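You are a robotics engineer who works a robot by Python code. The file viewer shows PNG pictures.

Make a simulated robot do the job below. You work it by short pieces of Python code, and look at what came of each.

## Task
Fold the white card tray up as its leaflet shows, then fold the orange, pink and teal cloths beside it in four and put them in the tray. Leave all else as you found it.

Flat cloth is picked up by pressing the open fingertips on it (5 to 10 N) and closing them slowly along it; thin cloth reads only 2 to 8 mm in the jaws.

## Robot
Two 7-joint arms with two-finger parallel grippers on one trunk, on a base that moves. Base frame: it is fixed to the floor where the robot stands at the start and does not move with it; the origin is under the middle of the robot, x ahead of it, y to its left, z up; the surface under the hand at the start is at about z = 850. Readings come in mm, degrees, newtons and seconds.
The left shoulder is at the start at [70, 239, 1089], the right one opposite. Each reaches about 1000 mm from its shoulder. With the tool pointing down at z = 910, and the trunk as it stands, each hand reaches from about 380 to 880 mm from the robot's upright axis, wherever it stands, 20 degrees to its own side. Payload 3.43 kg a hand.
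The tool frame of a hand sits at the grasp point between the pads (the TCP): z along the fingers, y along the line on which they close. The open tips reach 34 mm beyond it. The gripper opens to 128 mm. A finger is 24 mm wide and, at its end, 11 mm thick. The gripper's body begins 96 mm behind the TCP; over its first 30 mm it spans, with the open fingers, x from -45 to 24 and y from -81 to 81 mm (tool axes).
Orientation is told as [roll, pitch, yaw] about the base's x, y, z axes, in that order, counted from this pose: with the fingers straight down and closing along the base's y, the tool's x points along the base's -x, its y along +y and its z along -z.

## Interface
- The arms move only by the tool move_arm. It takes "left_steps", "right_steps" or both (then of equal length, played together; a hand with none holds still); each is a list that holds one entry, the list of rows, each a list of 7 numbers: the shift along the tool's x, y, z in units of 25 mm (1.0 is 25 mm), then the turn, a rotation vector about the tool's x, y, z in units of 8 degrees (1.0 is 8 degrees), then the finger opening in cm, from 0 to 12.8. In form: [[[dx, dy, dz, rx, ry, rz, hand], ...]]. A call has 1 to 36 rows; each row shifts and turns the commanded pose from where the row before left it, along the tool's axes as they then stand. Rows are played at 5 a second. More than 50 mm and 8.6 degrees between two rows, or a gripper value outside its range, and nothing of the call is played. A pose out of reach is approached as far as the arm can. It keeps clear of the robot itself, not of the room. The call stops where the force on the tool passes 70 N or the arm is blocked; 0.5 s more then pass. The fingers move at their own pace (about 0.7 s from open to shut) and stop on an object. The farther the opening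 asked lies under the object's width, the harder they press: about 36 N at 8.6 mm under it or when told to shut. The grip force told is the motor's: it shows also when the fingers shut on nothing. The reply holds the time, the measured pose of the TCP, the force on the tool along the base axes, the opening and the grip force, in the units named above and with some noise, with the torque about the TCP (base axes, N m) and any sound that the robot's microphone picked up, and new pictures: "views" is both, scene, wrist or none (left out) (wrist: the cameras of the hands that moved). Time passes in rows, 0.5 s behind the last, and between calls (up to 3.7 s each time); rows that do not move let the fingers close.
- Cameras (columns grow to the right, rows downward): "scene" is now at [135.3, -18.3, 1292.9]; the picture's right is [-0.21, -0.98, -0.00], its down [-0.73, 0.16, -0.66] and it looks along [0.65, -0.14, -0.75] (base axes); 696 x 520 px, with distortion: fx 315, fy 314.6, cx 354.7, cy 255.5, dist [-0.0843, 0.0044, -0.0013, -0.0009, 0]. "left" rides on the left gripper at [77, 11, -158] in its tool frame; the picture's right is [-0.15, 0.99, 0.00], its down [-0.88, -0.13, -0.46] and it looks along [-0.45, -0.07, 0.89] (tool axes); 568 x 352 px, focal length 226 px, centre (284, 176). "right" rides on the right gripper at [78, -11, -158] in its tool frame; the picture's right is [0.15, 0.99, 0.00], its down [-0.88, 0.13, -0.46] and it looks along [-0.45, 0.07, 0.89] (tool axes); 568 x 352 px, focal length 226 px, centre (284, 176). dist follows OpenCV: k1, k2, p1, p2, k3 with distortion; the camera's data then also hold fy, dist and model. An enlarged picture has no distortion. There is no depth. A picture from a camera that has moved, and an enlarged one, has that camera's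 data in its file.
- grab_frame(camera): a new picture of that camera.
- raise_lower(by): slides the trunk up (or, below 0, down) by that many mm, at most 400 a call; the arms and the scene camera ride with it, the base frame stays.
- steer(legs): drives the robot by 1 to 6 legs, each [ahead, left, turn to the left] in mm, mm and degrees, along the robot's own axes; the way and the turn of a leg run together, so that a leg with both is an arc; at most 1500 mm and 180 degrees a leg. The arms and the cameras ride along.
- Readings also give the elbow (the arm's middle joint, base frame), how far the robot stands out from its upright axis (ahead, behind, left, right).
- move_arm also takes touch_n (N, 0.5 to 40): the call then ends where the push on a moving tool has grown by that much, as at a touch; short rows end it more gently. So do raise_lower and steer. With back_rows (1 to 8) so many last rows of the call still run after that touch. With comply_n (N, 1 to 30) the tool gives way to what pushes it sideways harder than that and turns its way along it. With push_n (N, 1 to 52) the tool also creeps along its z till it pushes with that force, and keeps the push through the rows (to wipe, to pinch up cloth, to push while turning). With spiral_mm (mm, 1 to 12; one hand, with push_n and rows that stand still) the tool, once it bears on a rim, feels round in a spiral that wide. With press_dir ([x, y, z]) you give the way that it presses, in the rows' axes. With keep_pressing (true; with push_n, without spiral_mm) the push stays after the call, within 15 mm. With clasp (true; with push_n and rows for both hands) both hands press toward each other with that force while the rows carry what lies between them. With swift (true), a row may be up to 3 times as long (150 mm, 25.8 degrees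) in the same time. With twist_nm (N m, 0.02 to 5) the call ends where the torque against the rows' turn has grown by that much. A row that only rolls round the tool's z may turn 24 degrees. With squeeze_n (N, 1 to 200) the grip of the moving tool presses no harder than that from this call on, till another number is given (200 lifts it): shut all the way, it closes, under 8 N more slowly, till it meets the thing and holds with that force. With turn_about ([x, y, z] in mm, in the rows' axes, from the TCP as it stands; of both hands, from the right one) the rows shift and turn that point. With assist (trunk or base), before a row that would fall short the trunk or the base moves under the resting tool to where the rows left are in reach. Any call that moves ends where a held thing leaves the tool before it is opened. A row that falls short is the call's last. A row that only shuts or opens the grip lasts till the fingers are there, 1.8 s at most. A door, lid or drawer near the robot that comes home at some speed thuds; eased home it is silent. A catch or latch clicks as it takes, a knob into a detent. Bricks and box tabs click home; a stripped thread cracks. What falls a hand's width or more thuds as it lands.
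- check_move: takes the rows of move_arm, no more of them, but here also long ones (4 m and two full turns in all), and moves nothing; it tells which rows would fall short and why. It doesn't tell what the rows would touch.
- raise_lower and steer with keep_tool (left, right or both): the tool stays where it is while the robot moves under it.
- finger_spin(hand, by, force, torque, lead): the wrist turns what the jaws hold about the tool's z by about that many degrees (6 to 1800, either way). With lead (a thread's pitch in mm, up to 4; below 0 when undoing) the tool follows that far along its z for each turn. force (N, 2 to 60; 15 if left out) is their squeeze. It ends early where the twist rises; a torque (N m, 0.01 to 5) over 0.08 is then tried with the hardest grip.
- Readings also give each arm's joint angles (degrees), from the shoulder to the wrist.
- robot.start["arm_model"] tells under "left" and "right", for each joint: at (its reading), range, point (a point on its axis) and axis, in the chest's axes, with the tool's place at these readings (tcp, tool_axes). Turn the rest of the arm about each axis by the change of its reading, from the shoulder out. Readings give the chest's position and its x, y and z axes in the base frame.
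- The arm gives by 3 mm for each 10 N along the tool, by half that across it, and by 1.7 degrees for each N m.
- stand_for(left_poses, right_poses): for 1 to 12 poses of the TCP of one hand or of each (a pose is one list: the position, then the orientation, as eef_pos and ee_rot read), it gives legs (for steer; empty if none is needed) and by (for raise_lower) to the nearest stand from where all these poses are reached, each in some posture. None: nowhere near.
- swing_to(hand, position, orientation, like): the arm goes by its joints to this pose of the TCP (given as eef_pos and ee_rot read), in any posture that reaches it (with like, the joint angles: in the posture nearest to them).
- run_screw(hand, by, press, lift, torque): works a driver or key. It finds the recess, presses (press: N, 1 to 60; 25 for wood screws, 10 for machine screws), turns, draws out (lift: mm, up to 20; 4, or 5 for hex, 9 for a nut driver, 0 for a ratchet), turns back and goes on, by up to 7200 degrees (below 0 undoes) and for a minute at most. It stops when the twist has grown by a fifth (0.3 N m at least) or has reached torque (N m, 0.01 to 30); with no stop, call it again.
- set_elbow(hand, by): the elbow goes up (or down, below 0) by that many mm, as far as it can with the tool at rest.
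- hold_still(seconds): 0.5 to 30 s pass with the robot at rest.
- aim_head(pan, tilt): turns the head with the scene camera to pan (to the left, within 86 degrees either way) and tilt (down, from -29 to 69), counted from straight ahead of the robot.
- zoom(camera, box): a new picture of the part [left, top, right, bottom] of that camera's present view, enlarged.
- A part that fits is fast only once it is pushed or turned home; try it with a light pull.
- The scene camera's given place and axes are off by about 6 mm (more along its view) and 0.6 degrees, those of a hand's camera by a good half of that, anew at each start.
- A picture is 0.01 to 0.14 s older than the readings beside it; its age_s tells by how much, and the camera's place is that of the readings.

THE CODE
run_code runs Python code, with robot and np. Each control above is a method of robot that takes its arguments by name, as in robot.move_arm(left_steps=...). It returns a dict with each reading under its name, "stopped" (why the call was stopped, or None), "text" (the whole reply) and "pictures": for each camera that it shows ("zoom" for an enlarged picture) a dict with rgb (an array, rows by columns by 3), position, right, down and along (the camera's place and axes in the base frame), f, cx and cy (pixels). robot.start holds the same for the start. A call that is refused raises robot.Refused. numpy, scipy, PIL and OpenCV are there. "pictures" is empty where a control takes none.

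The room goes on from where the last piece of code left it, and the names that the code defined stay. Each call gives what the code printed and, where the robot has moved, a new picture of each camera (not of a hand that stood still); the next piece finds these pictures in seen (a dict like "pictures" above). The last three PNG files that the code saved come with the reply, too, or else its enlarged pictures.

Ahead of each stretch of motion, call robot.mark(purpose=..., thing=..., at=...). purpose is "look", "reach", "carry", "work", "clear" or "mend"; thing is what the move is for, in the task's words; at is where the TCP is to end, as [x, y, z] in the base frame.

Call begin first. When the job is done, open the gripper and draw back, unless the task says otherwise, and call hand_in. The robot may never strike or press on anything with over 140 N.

Request:
begin()

```text
The code runs in /workdir/runs/start0.
clock: 0.0
left_eef_pos: [584.0, 146.5, 1084.8]
left_ee_rot: [0.1, 0.1, 0.0]
left_wrist_force: [0.0, 0.0, 0.0]
left_moment: [0.0, 0.0, 0.0]
left_gripper_width: 128.0
left_gripper_force: 0.0
left_joint angles: [119.1, 31.1, -96.8, 95.1, -64.6, 96.3, -116.1]
left_elbow: [407.0, 433.0, 1273.0]
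right_eef_pos: [402.1, -333.4, 1002.4]
right_ee_rot: [0.0, 0.2, 0.1]
right_wrist_force: [0.0, 0.0, 0.0]
right_moment: [0.0, 0.0, 0.0]
right_gripper_width: 128.0
right_gripper_force: 0.0
right_joint angles: [120.9, 67.8, -97.4, 133.2, -67.0, 97.5, -113.9]
right_elbow: [237.0, -624.0, 1184.0]
trunk travel left (down, up): [-569.0, 371.0]
robot x, y, heading: [2.0, 1.0, -0.0]
stands out: [640.0, 300.0, 510.0, 700.0]
chest position: [3.9, -0.9, 1088.9]
chest axes: [[1.0, 0.0, -0.0036], [0.0, 1.0, 0.0009], [0.0036, -0.0009, 1.0]]
head pan, tilt: [-12.0, 48.3]
at 0 s; pictures: scene, right, left
```

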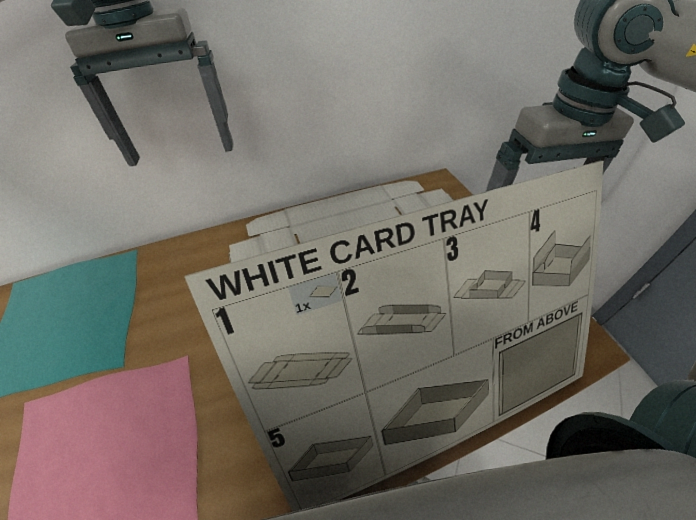

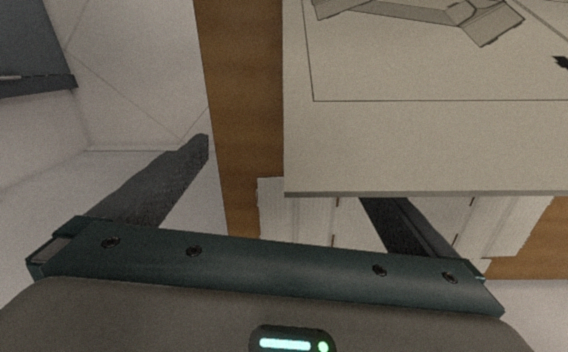

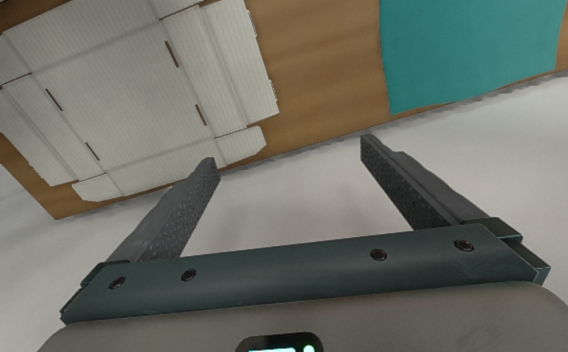

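```python
import os
from PIL import Image
print(os.getcwd())
print(robot.start.keys())
for k,v in robot.start['pictures'].items():
    print(k,{a:b for a,b in v.items() if a!='rgb'})
print(robot.start['arm_model'])
r=robot.zoom(camera='scene',box=[180,150,620,520])
Image.fromarray(r['pictures']['zoom']['rgb']).save('z1.png')
print(r['text'])
r=robot.zoom(camera='scene',box=[330,220,530,370])
Image.fromarray(r['pictures']['zoom']['rgb']).save('z2.png')
r=robot.zoom(camera='scene',box=[440,180,620,320])
Image.fromarray(r['pictures']['zoom']['rgb']).save('z3.png')
```

```text
/workdir/runs/start0
dict_keys(['stopped', 'text', 'clock', 'left_eef_pos', 'left_ee_rot', 'left_wrist_force', 'left_moment', 'left_gripper_width', 'left_gripper_force', 'left_joint angles', 'left_elbow', 'right_eef_pos', 'right_ee_rot', 'right_wrist_force', 'right_moment', 'right_gripper_width', 'right_gripper_force', 'right_joint angles', 'right_elbow', 'trunk travel left (down, up)', 'robot x, y, heading', 'stands out', 'chest position', 'chest axes', 'head pan, tilt', 'pictures', 'arm_model'])
scene {'position': array([ 135.3,  -18.3, 1292.9]), 'right': array([-2.080e-01, -9.781e-01, -1.000e-04]), 'down': array([-0.7323,  0.1558, -0.6629]), 'along': array([ 0.6484, -0.1378, -0.7487]), 'f': 315.0, 'cx': 354.7, 'cy': 255.5, 'fy': 314.6, 'dist': array([-0.0843,  0.0044, -0.0013, -0.0009,  0.    ]), 'model': 'radial', 'age_s': 0.021}
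right {'position': array([ 325.8, -345.2, 1161.2]), 'right': array([-1.476e-01,  9.890e-01,  2.000e-04]), 'down': array([0.882 , 0.1316, 0.4525]), 'along': array([ 0.4475,  0.067 , -0.8918]), 'f': 226.4, 'cx': 284.0, 'cy': 176.0, 'age_s': 0.022}
left {'position': array([ 506.8,  157.4, 1243.7]), 'right': array([1.464e-01, 9.892e-01, 9.000e-04]), 'down': array([ 0.8819, -0.1309,  0.4529]), 'along': array([ 0.4481, -0.0655, -0.8916]), 'f': 226.4, 'cx': 284.0, 'cy': 176.0, 'age_s': 0.046}
{'left': {'at': [119.13, 31.14, -96.81, 95.12, -64.58, 96.28, -116.12], 'range': [[-66.0, 170.0], [-23.0, 147.0], [-147.0, 147.0], [2.0, 144.0], [-164.0, 164.0], [-115.0, 115.0], [-172.0, 172.0]], 'point': [[66.1, 164.2, 0.5], [66.1, 240.4, 0.4], [162.0, 306.9, 54.2], [402.3, 434.3, 184.7], [475.1, 352.5, 210.7], [575.1, 148.3, 236.1], [575.4, 148.3, 181.1]], 'axis': [[0.0, -1.0, 0.0009], [-0.49, 0.0008, 0.8717], [-0.7462, -0.5175, -0.4189], [0.4331, 0.1007, -0.8957], [-0.4371, 0.8925, -0.111], [0.8979, 0.4403, 0.0043], [-0.0047, -0.0003, 1.0]], 'slides': [False, False, False, False, False, False, False], 'tcp': [576.2, 148.3, 0.2], 'tool_axes': [[-1.0, -0.0001, -0.0047], [-0.0001, 1.0, 0.0003], [0.0047, 0.0003, -1.0]]}, 'right': {'at': [120.89, 67.83, -97.42, 133.21, -66.99, 97.49, -113.93], 'range': [[-66.0, 170.0], [-23.0, 147.0], [-147.0, 147.0], [2.0, 144.0], [-164.0, 164.0], [-115.0, 115.0], [-172.0, 172.0]], 'point': [[66.1, -162.3, 0.7], [66.1, -238.5, 0.8], [107.7, -357.5, 26.0], [232.4, -622.9, 96.5], [302.3, -538.9, 123.4], [394.0, -331.3, 153.3], [394.2, -331.4, 98.3]], 'axis': [[0.0, -1.0, 0.0009], [0.5164, -0.0007, -0.8563], [0.3232, -0.9259, 0.1957], [-0.4097, 0.0495, 0.9109], [0.4005, 0.9069, 0.1308], [-0.9145, 0.4045, -0.0043], [0.0041, -0.0014, -1.0]], 'slides': [False, False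, False, False, False, False, False], 'tcp': [394.9, -331.6, -82.7], 'tool_axes': [[-1.0, -0.0012, -0.0041], [-0.0012, 1.0, -0.0014], [0.0041, -0.0014, -1.0]]}}
1.21 times; it has an f, cx and cy of its own
at 0 s; pictures: z1.png, z2.png, z3.png
```

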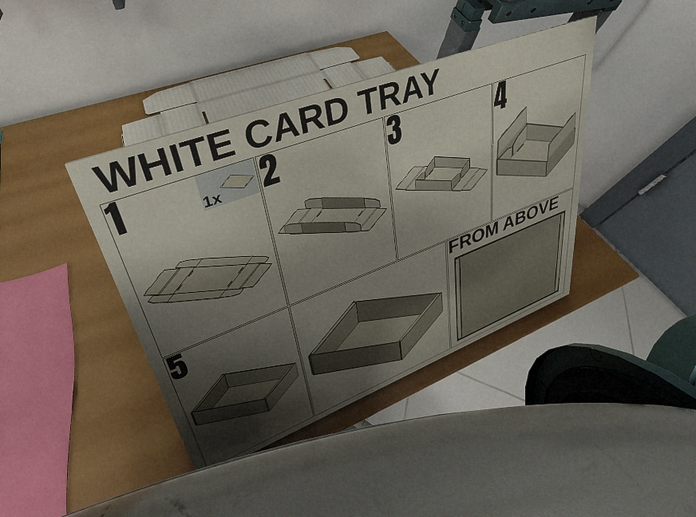

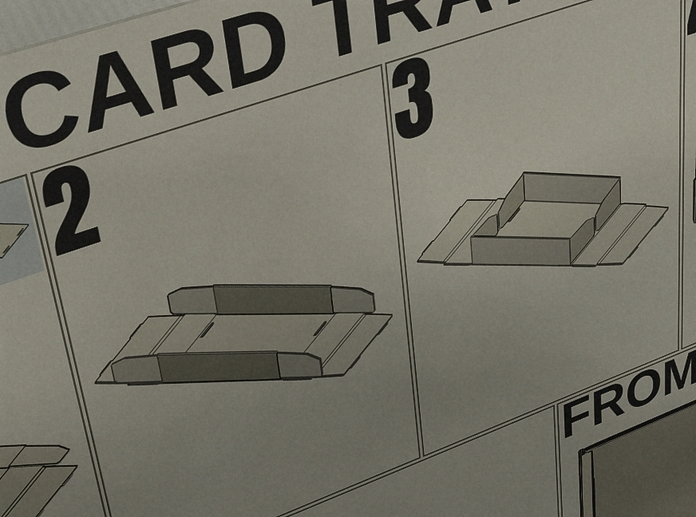

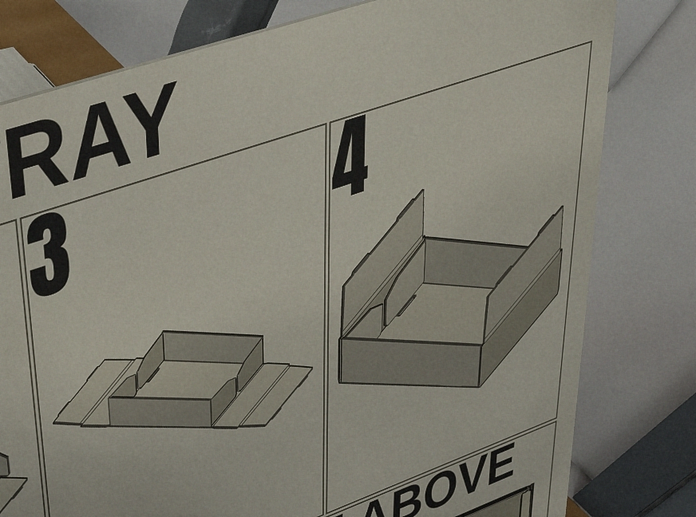

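```python
r=robot.zoom(camera='scene',box=[230,320,390,500])
Image.fromarray(r['pictures']['zoom']['rgb']).save('z1.png')
r=robot.zoom(camera='scene',box=[370,300,600,470])
Image.fromarray(r['pictures']['zoom']['rgb']).save('z2.png')
r=robot.zoom(camera='left',box=[0,0,340,230])
Image.fromarray(r['pictures']['zoom']['rgb']).save('z3.png')
print({a:b for a,b in r['pictures']['zoom'].items() if a!='rgb'}, r['pictures']['zoom']['rgb'].shape)
```

```text
{'position': array([ 506.8,  157.4, 1243.7]), 'right': array([1.464e-01, 9.892e-01, 9.000e-04]), 'down': array([ 0.8819, -0.1309,  0.4529]), 'along': array([ 0.4481, -0.0655, -0.8916]), 'f': 346.4, 'cx': 434.6, 'cy': 269.4, 'age_s': 0.046} (352, 568, 3)
at 0 s; pictures: z1.png, z2.png, z3.png
```

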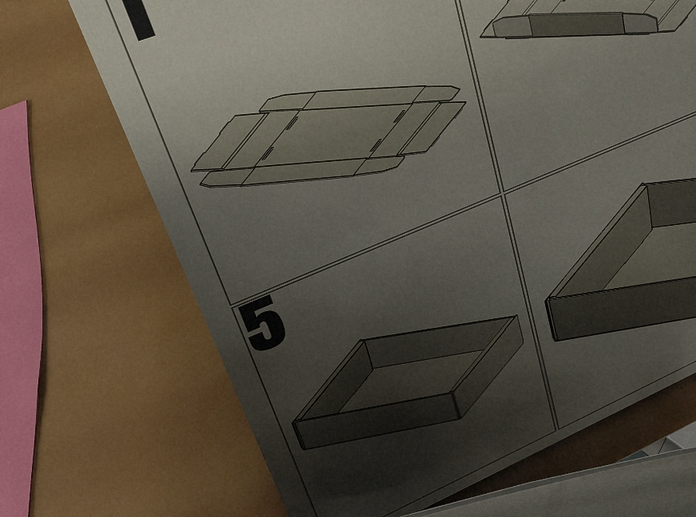

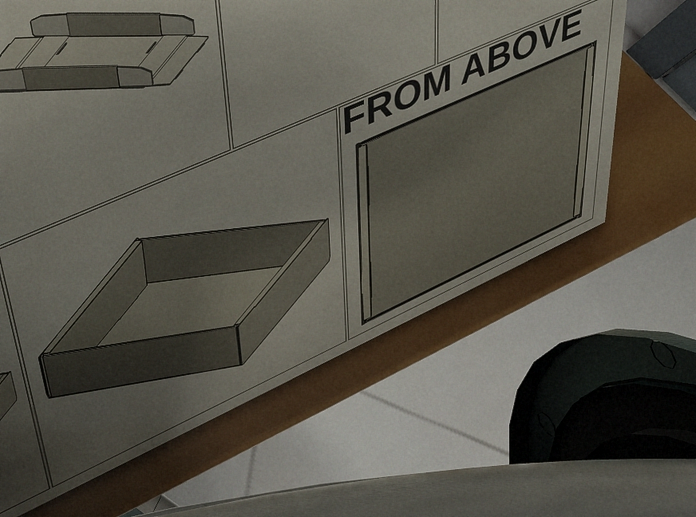

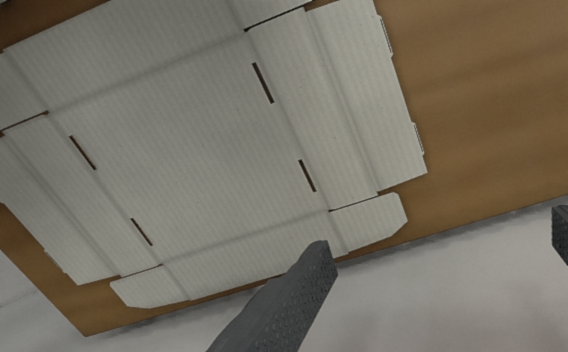

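```python
import cv2
from scipy.spatial.transform import Rotation as Rot
from PIL import ImageDraw
def proj(cam,P):
    P=np.asarray(P,float); d=P-cam['position']
    x=d@cam['right']; y=d@cam['down']; z=d@cam['along']
    zz=np.where(z>1,z,np.nan)
    x=x/zz;y=y/zz
    if 'dist' in cam and cam['dist'] is not None:
        k1,k2,p1,p2,k3=cam['dist']; r2=x*x+y*y
        rad=1+k1*r2+k2*r2**2+k3*r2**3
        xd=x*rad+2*p1*x*y+p2*(r2+2*x*x); yd=y*rad+p1*(r2+2*y*y)+2*p2*x*y
        xd=np.where(r2<4.5,xd,np.nan)
        x,y=xd,yd
    return np.stack([cam['f']*x+cam['cx'],cam.get('fy',cam['f'])*y+cam['cy']],-1)
def ray(cam,u,v):
    x=(u-cam['cx'])/cam['f']; y=(v-cam['cy'])/cam.get('fy',cam['f'])
    if 'dist' in cam and cam['dist'] is not None:
        p=cv2.undistortPointsIter(np.array([[[x,y]]],float),np.eye(3),np.array(cam['dist'],float),None,None,(3,100,1e-9))[0,0]; x,y=p
    d=cam['along']+x*cam['right']+y*cam['down']
    return d/np.linalg.norm(d)
def hit(cam,u,v,z=850):
    d=ray(cam,u,v); t=(z-cam['position'][2])/d[2]
    return cam['position']+t*d
def tri(*obs):
    A=np.zeros((3,3));b=np.zeros(3)
    for cam,u,v in obs:
        d=ray(cam,u,v); M=np.eye(3)-np.outer(d,d); A+=M;b+=M@cam['position']
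    P=np.linalg.solve(A,b)
    res=[np.linalg.norm(np.cross(P-c['position'],ray(c,u,v))) for c,u,v in obs]
    return P,res
def ortho(cam,x0,x1,y0,y1,z=850,s=1.0,grid=50,name=None):
    # up = +x, left = +y
    H=int((x1-x0)*s);W=int((y1-y0)*s)
    X=x1-(np.arange(H)+.5)/s; Y=y1-(np.arange(W)+.5)/s
    XX,YY=np.meshgrid(X,Y,indexing='ij')
    uv=proj(cam,np.stack([XX,YY,np.full_like(XX,z)],-1)).astype(np.float32)
    uv=np.nan_to_num(uv,nan=-10)
    im=cv2.remap(cam['rgb'],uv[...,0],uv[...,1],cv2.INTER_CUBIC)
    im=Image.fromarray(im); d=ImageDraw.Draw(im,'RGBA')
    if grid:
        for x in np.arange(np.ceil(x0/grid)*grid,x1,grid):
            d.line([(0,(x1-x)*s),(W,(x1-x)*s)],fill=(0,0,255,60)); d.text((2,(x1-x)*s),str(int(x)),fill=(255,255,0))
        for y in np.arange(np.ceil(y0/grid)*grid,y1,grid):
            d.line([((y1-y)*s,0),((y1-y)*s,H)],fill=(0,0,255,60)); d.text(((y1-y)*s+2,2),str(int(y)),fill=(255,255,0))
    if name: im.save(name)
    return im
np.set_printoptions(precision=1,suppress=True,linewidth=160)
P0=robot.start['pictures']
ortho(P0['left'],150,800,-500,600,name='o1.png')
ortho(P0['scene'],100,800,-500,700,name='o2.png')
ortho(P0['right'],100,800,-600,200,name='o3.png')
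```

```text
at 0 s; pictures: o1.png, o2.png, o3.png
```

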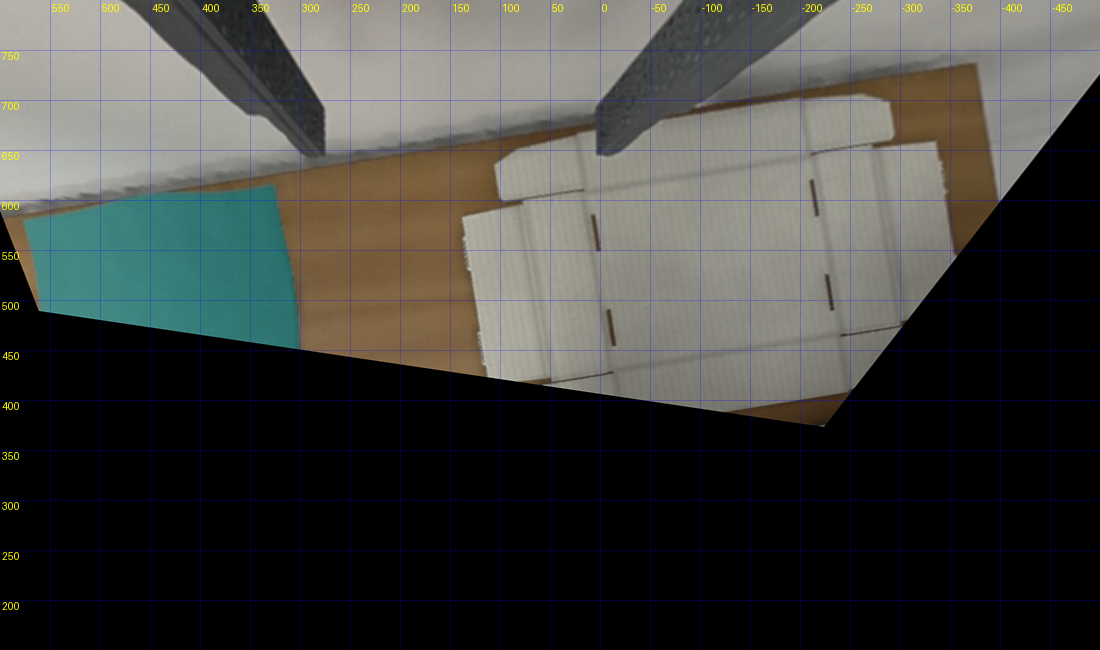

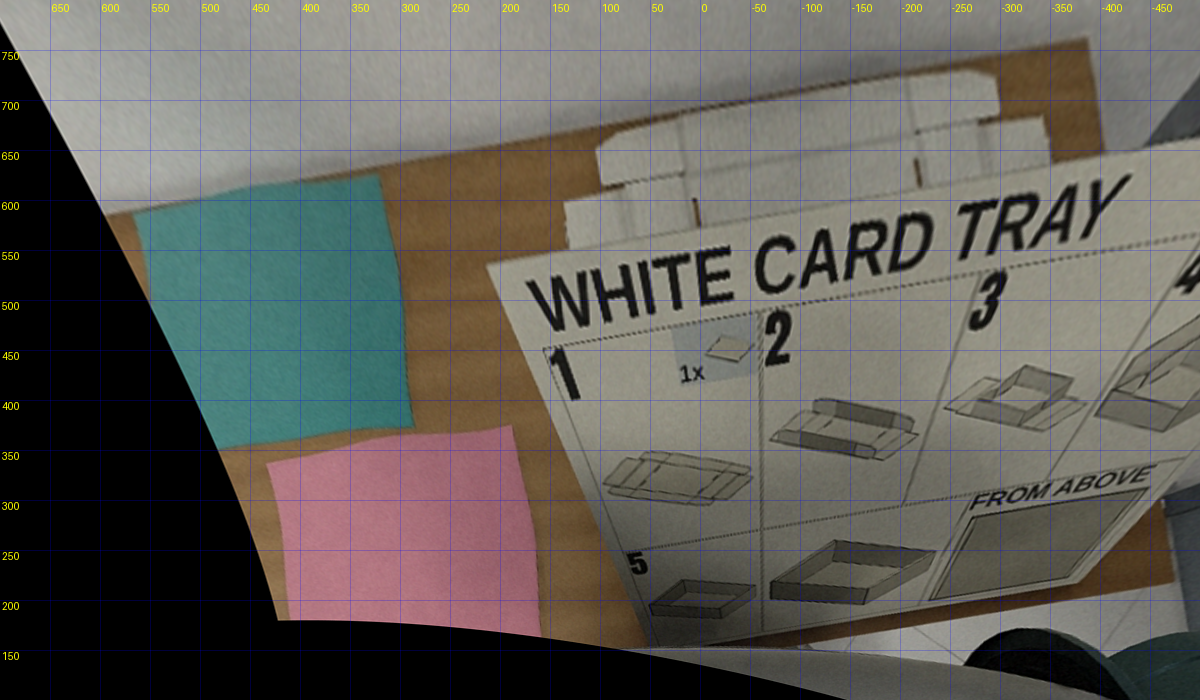

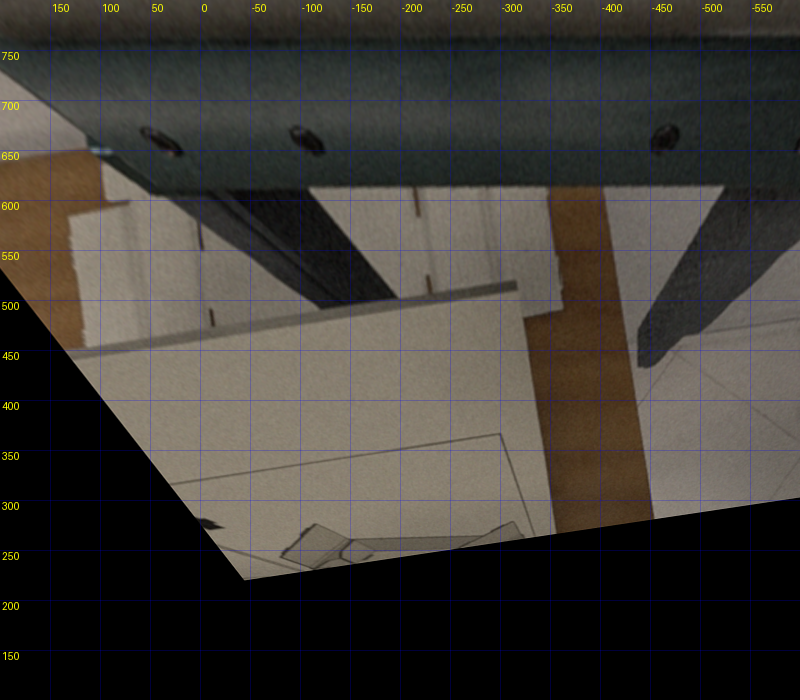

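```python
print(tri((P0['scene'],603,160),(P0['right'],285,193)))
robot.mark(purpose='look',thing='cloths and table',at=[584,146.5,1084.8])
r=robot.aim_head(pan=45,tilt=55)
print(r['text'])
S1=r['pictures']['scene']
ortho(S1,-100,800,-200,1000,name='o1.png')
```

```text
(array([ 354.9, -339.7, 1122.1]), [np.float64(5.0996123618394815), np.float64(5.099612361839362)])
clock: 1.7
left_eef_pos: [584.4, 146.7, 1085.0]
left_ee_rot: [0.2, 0.2, 0.0]
left_wrist_force: [-0.2, 0.1, -0.2]
left_moment: [-0.02, -0.04, -0.01]
left_gripper_width: 128.0
left_gripper_force: 0.0
left_joint angles: [119.1, 31.1, -96.8, 95.0, -64.6, 96.4, -116.2]
left_elbow: [407.0, 433.0, 1273.0]
right_eef_pos: [402.3, -333.2, 1002.3]
right_ee_rot: [0.1, 0.2, 0.1]
right_wrist_force: [0.0, -0.1, 0.1]
right_moment: [0.01, 0.01, 0.0]
right_gripper_width: 128.0
right_gripper_force: 0.0
right_joint angles: [120.8, 67.8, -97.4, 133.2, -67.0, 97.5, -114.0]
right_elbow: [237.0, -624.0, 1184.0]
trunk travel left (down, up): [-569.0, 371.0]
robot x, y, heading: [2.0, 1.0, -0.0]
stands out: [640.0, 300.0, 510.0, 700.0]
chest position: [3.9, -0.9, 1088.9]
chest axes: [[1.0, 0.0, -0.0036], [0.0, 1.0, 0.0008], [0.0036, -0.0008, 1.0]]
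head pan, tilt: [45.1, 55.0]
at 2 s; pictures: scene, o1.png
```

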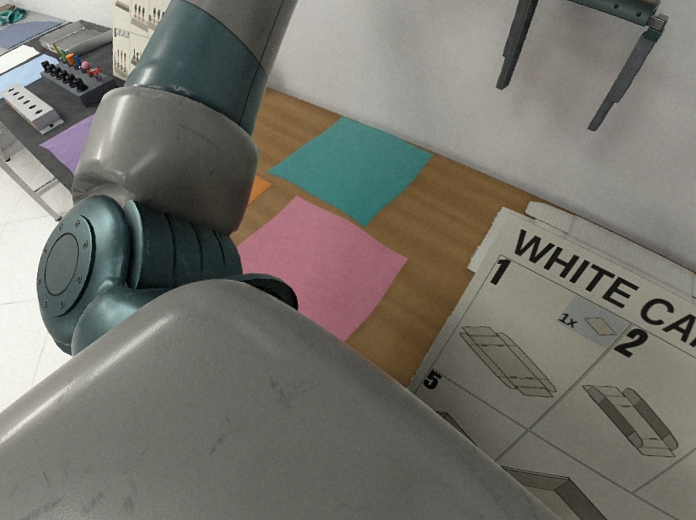

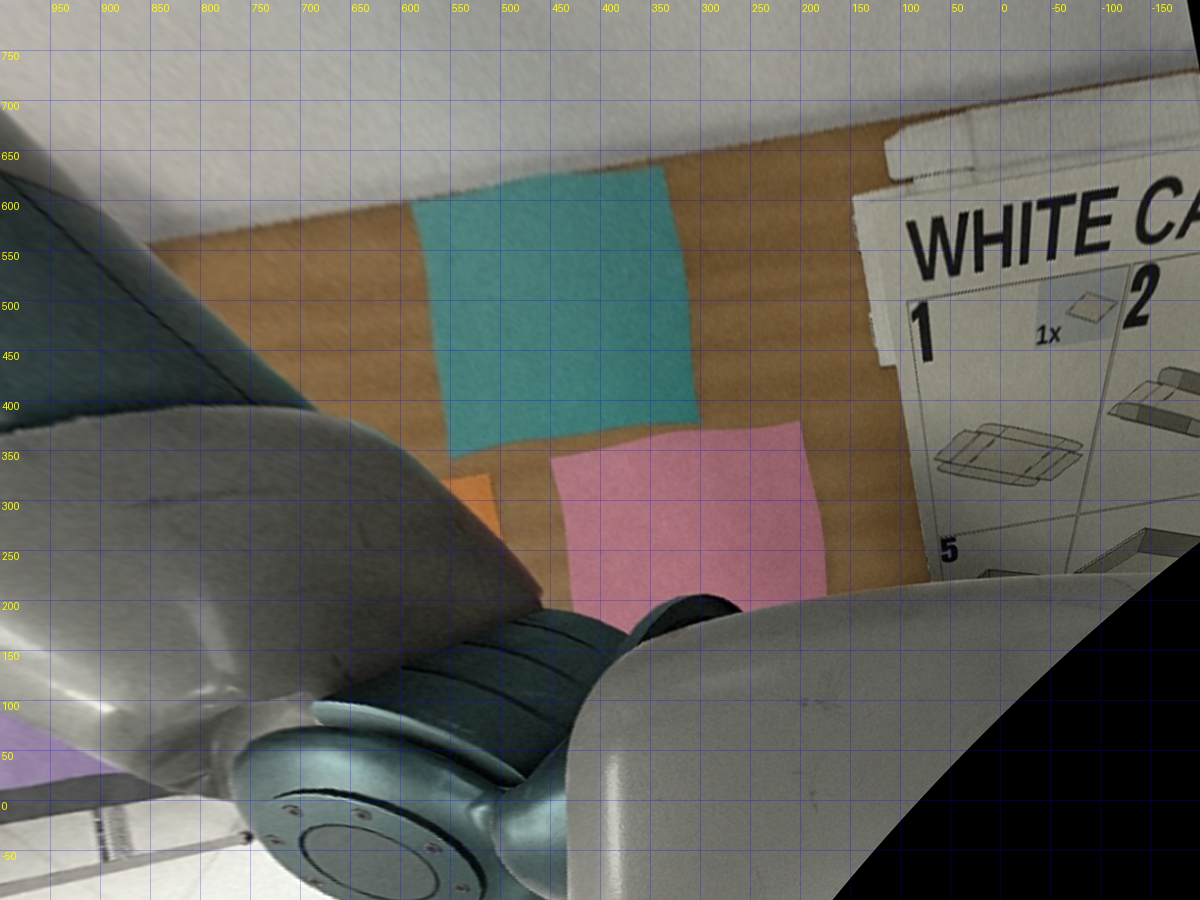

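```python
def Z(camname,box,name=None):
    r=robot.zoom(camera=camname,box=[int(b) for b in box]); c=r['pictures']['zoom']
    if name: Image.fromarray(c['rgb']).save(name)
    return c
def big(c,name,k=2):
    im=Image.fromarray(c['rgb']); im.resize((im.width*k,im.height*k),Image.LANCZOS).save(name)
ZL1=Z('left',[170,70,300,170]); big(ZL1,'z1.png')
ZL2=Z('left',[0,120,150,230]); big(ZL2,'z2.png')
ZL3=Z('left',[130,0,280,90]); big(ZL3,'z3.png')
```

```text
at 2 s; pictures: z1.png, z2.png, z3.png
```

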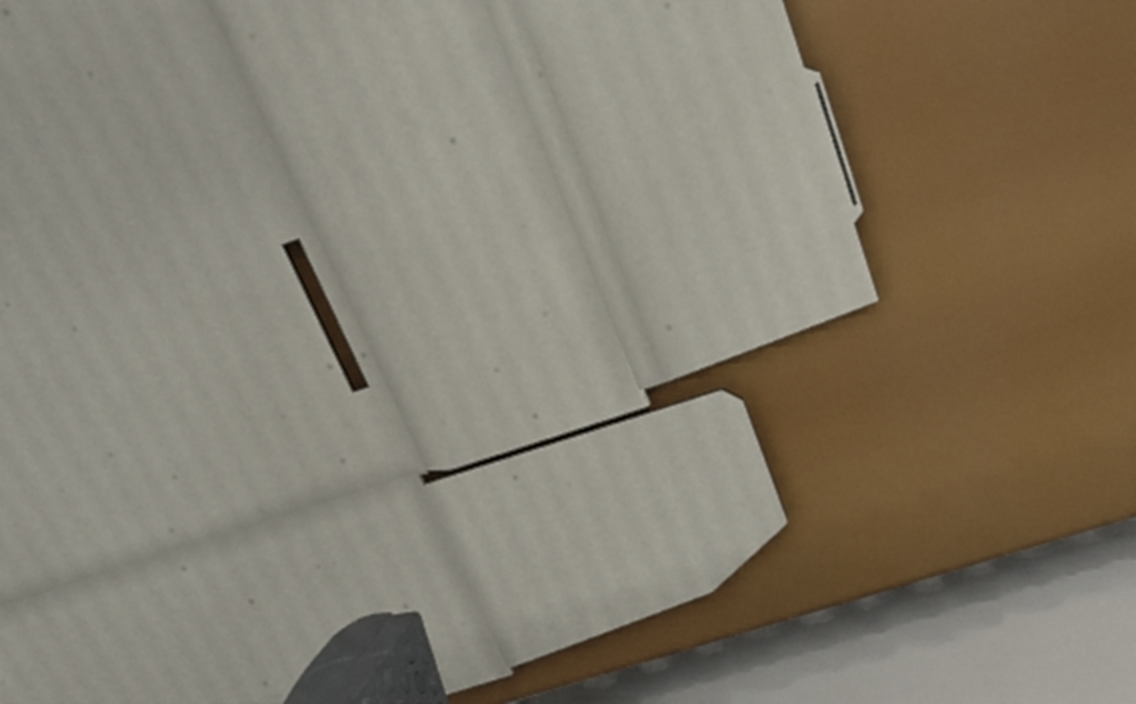

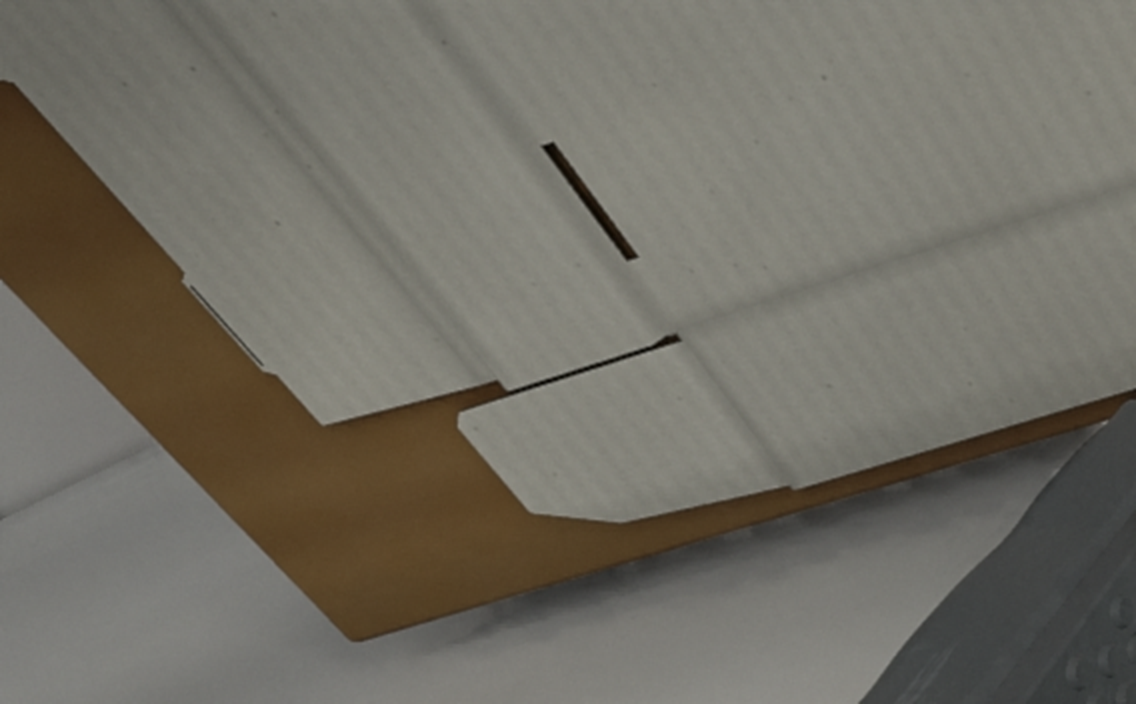

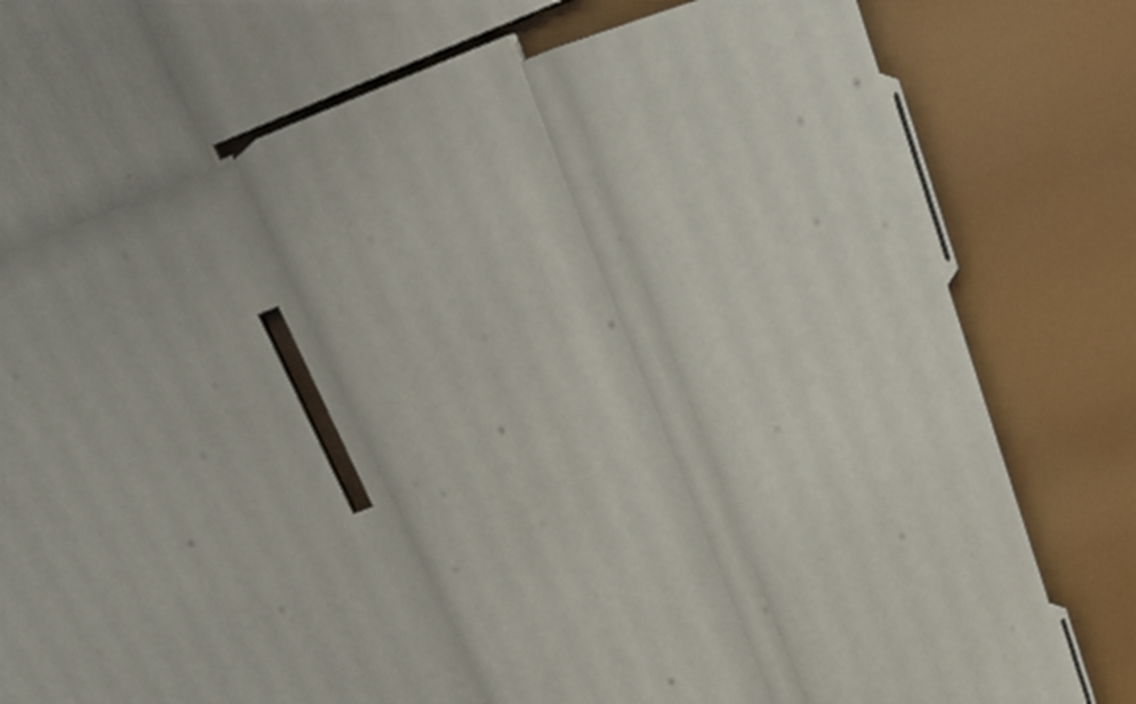

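```python
def tiles(camname,box,nx,ny):
    l,t,r_,b=box; out=[]
    for i in range(nx):
        for j in range(ny):
            w=(r_-l)/nx;h=(b-t)/ny
            W,H=(696,520) if camname=='scene' else (568,352)
            out.append(Z(camname,[max(0,l+i*w-4),max(0,t+j*h-4),min(W,l+(i+1)*w+4),min(H,t+(j+1)*h+4)]))
    return out
def orthoF(cams,O,ang,a0,a1,b0,b1,z=850,s=2.0,grid=20,name=None):
    # frame: a = ahead (rotated by ang), b = left ; image up=+a, left=+b
    if isinstance(cams,dict): cams=[cams]
    H=int((a1-a0)*s);W=int((b1-b0)*s)
    A=a1-(np.arange(H)+.5)/s; B=b1-(np.arange(W)+.5)/s
    AA,BB=np.meshgrid(A,B,indexing='ij'); c,sn=np.cos(np.radians(ang)),np.sin(np.radians(ang))
    P=np.stack([O[0]+c*AA-sn*BB,O[1]+sn*AA+c*BB,np.full_like(AA,z)],-1)
    out=np.zeros((H,W,3),np.uint8)
    for cam in cams:
        uv=np.nan_to_num(proj(cam,P),nan=-10).astype(np.float32)-0.5
        h,w=cam['rgb'].shape[:2]
        m=(uv[...,0]>0)&(uv[...,0]<w-1)&(uv[...,1]>0)&(uv[...,1]<h-1)
        im=cv2.remap(cam['rgb'],uv[...,0],uv[...,1],cv2.INTER_LINEAR); out[m]=im[m]
    im=Image.fromarray(out); d=ImageDraw.Draw(im,'RGBA')
    if grid:
        for x in np.arange(np.ceil(a0/grid)*grid,a1,grid):
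            d.line([(0,(a1-x)*s),(W,(a1-x)*s)],fill=(0,0,255,45)); d.text((2,(a1-x)*s),str(int(x)),fill=(255,255,0))
        for y in np.arange(np.ceil(b0/grid)*grid,b1,grid):
            d.line([((b1-y)*s,0),((b1-y)*s,H)],fill=(0,0,255,45)); d.text(((b1-y)*s+2,2),str(int(y)),fill=(255,255,0))
    if name: im.save(name)
    return im
TL0=tiles('left',[0,0,300,230],3,3)
TR0=tiles('right',[200,170,568,290],3,2)
orthoF(TL0,(538,-112),9,-180,200,-290,290,z=852,s=2.5,name='o1.png')
orthoF(TR0,(538,-112),9,-180,200,-290,290,z=852,s=2.5,name='o2.png')
```

```text
at 2 s; pictures: o1.png, o2.png
```

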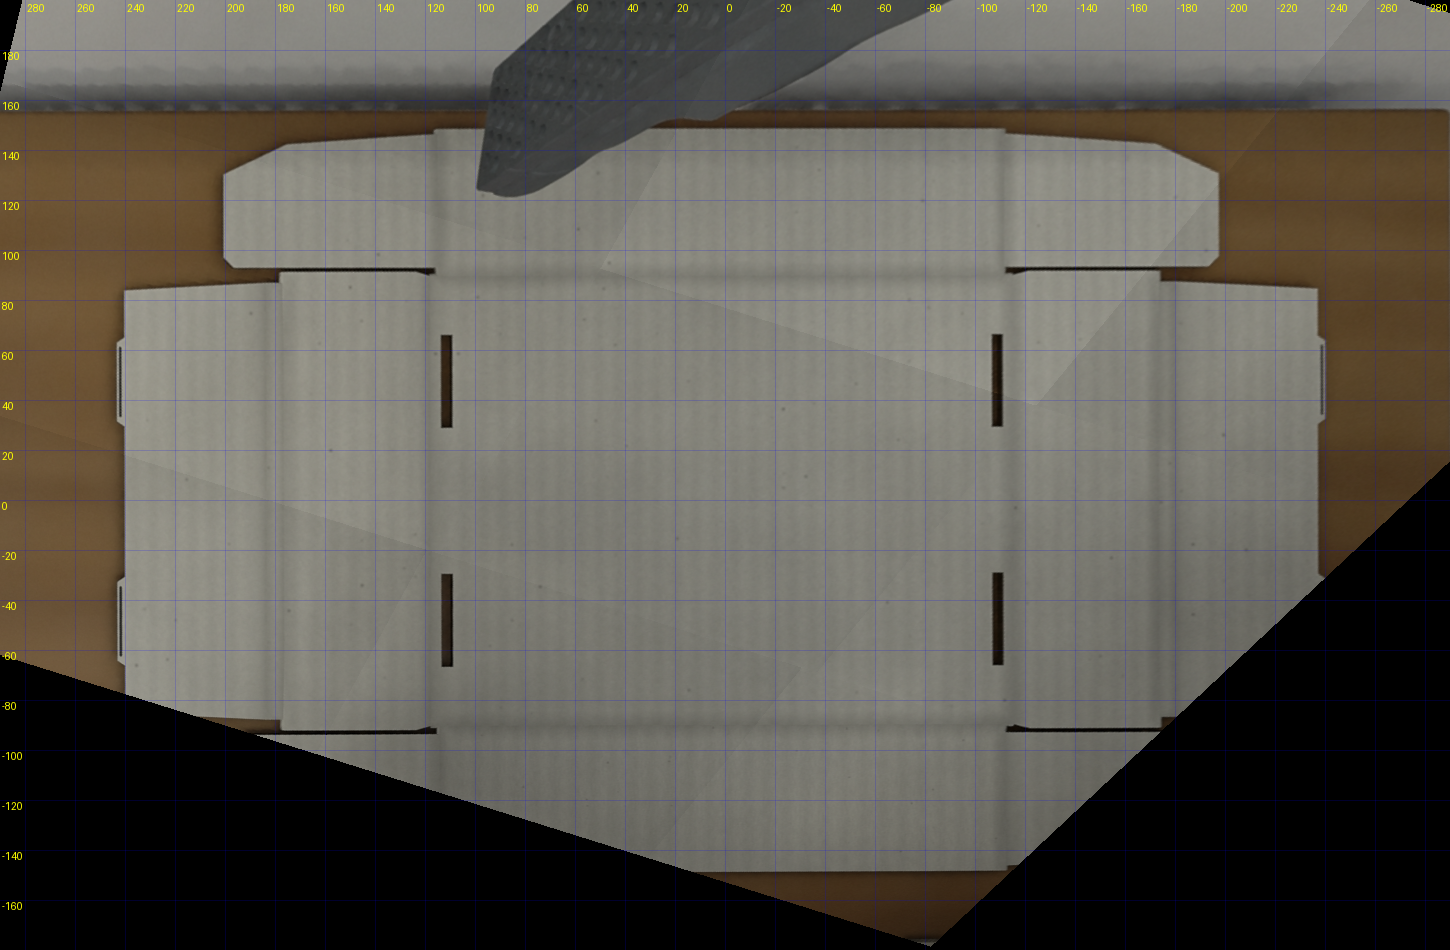

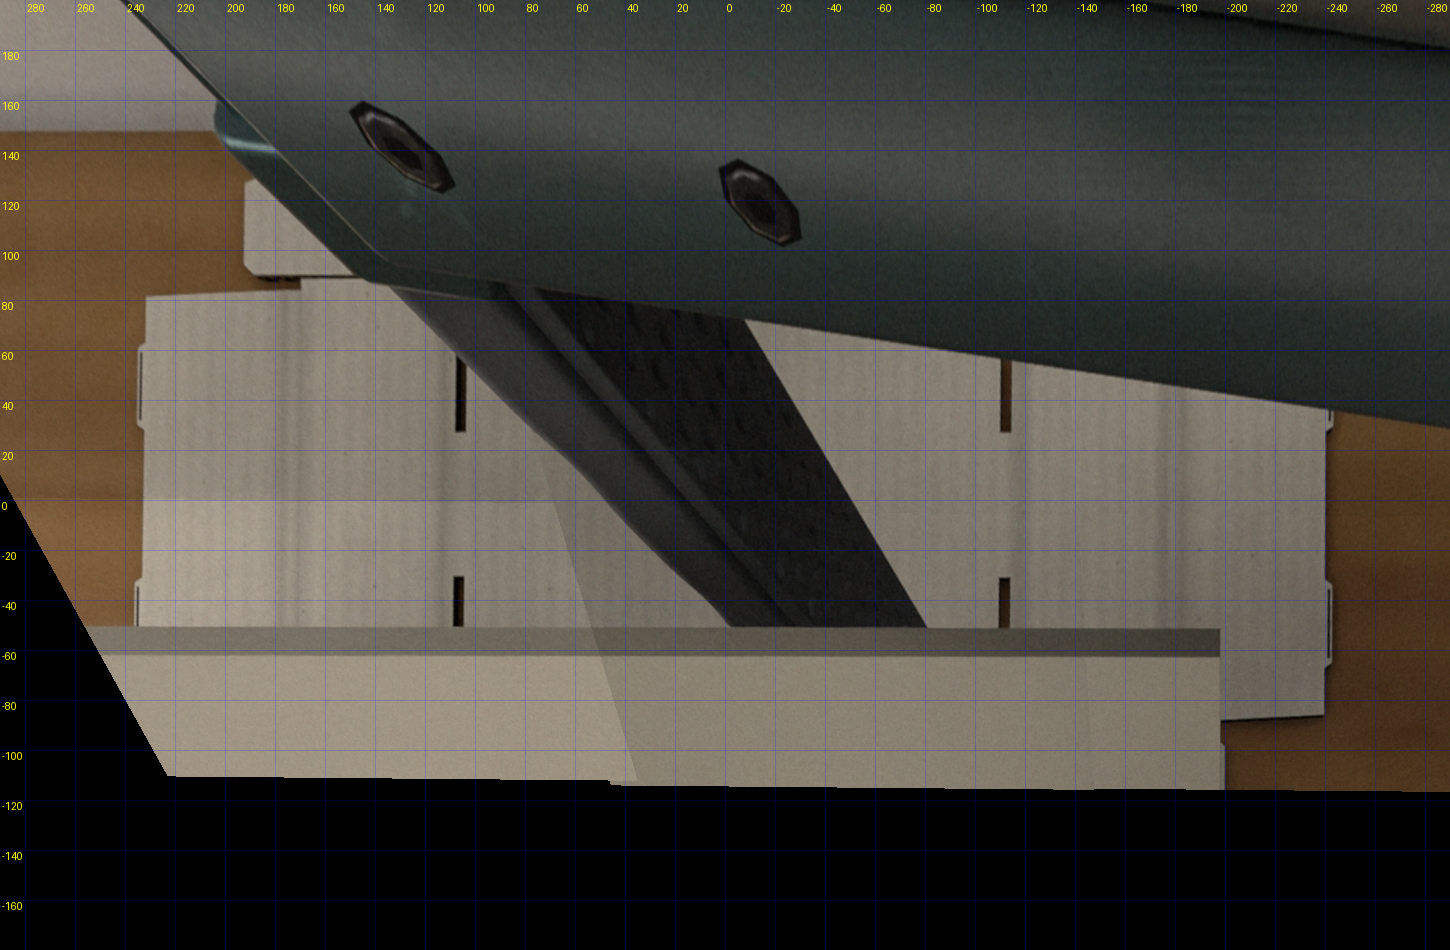

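```python
O=np.array([538.,-112.]);ANG=9.0
def toT(P):
    P=np.asarray(P,float);c,s=np.cos(np.radians(ANG)),np.sin(np.radians(ANG))
    d=P[...,:2]-O
    return np.stack([c*d[...,0]+s*d[...,1],-s*d[...,0]+c*d[...,1],P[...,2]],-1)
def toB(T):
    T=np.asarray(T,float);c,s=np.cos(np.radians(ANG)),np.sin(np.radians(ANG))
    return np.stack([O[0]+c*T[...,0]-s*T[...,1],O[1]+s*T[...,0]+c*T[...,1],T[...,2]],-1)
P,res=tri((P0['scene'],184.5,274),(S1,502,207));print('leaflet TL',P,toT(P),res)
P,res=tri((P0['scene'],603,160),(P0['right'],285,192));print('leaflet TR',P,toT(P),res)
P=hit(P0['scene'],583,380,850);print('BR',P,toT(P))
print('robot',toT([0,0,0]))
for uv in [(90,150),(130,150),(170,149),(90,147)]:
    print('floor R',toT(hit(P0['right'],*uv,z=0)))
for uv in [(0,260),(70,228)]:
    print('floor L',toT(hit(ZL2,*uv,z=0)))
big(Z('right',[0,60,240,220]),'z1.png')
big(Z('left',[0,0,90,56]),'z2.png')
big(Z('scene',[380,170,580,420]),'z3.png',1)
```

```text
leaflet TL [ 330.2   94.  1083.8] [-173.   236.  1083.8] [np.float64(3.5096141958963716), np.float64(3.5096141958963925)]
leaflet TR [ 354.8 -339.7 1122.1] [-216.6 -196.3 1122.1] [np.float64(5.205067992856445), np.float64(5.205067992856707)]
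BR [ 210.9 -375.6  850. ] [-364.3 -209.2  850. ]
robot [-513.9  194.8    0. ]
floor R [  175.2 -1254.7     0. ]
floor R [  177.1 -1037.4     0. ]
floor R [ 173.3 -818.8    0. ]
floor R [  158.1 -1247.9     0. ]
floor L [  234.  -1735.3     0. ]
floor L [  216.4 -1539.5     0. ]
at 2 s; pictures: z1.png, z2.png, z3.png
```

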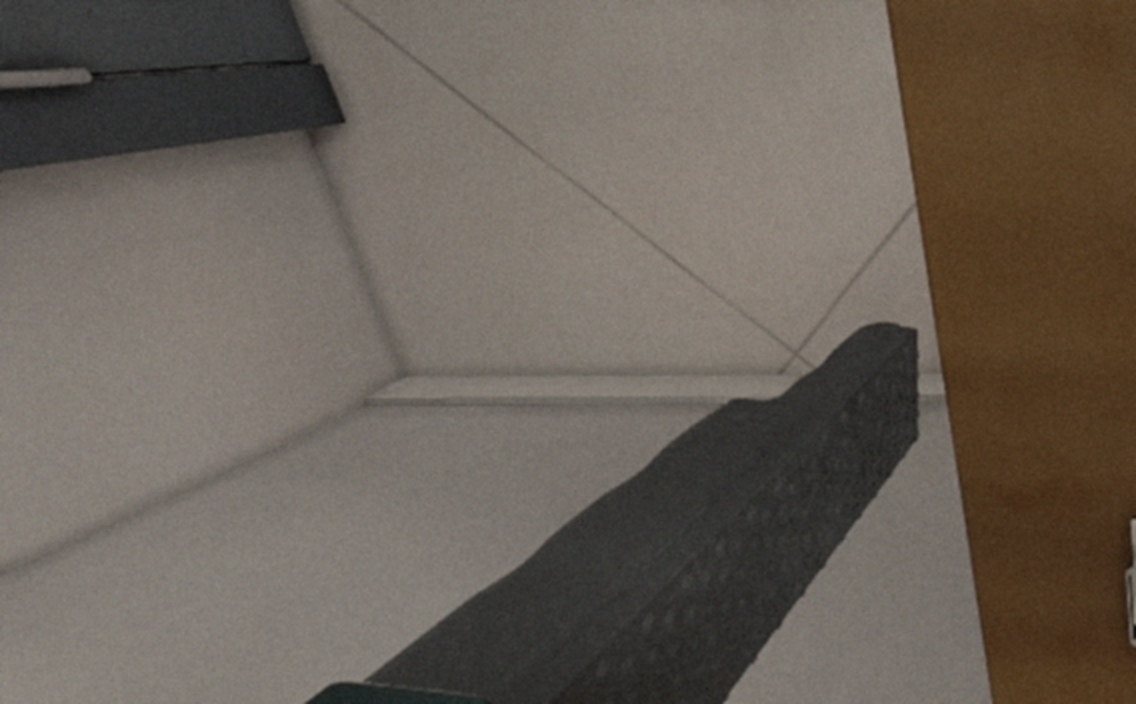

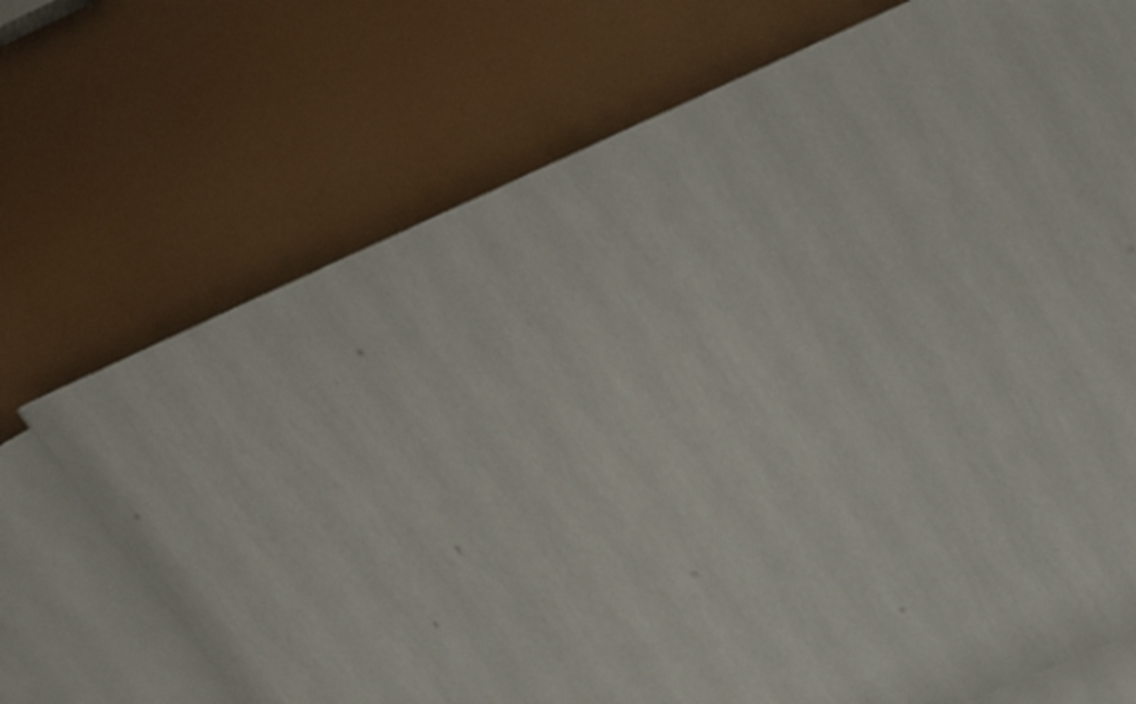

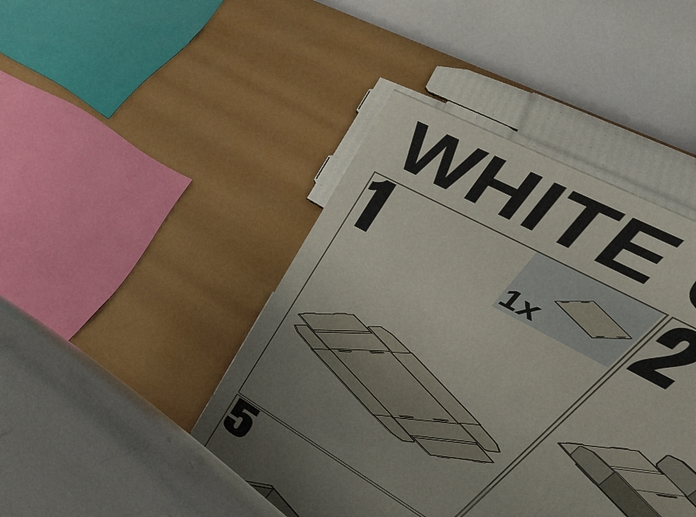

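```python
ZS=Z('scene',[380,170,580,420])
P,res=tri((P0['scene'],184.5,274),(ZS,393,92));print('leaflet TL',P,toT(P),res)
big(Z('left',[335,115,430,175]),'z1.png')
big(Z('left',[145,140,240,200]),'z2.png')
big(Z('scene',[480,0,680,150]),'z3.png',2)
```

```text
leaflet TL [ 312.9   83.8 1099.6] [-191.7  228.6 1099.6] [np.float64(1.070088496318341), np.float64(1.070088496318321)]
at 2 s; pictures: z1.png, z2.png, z3.png
```

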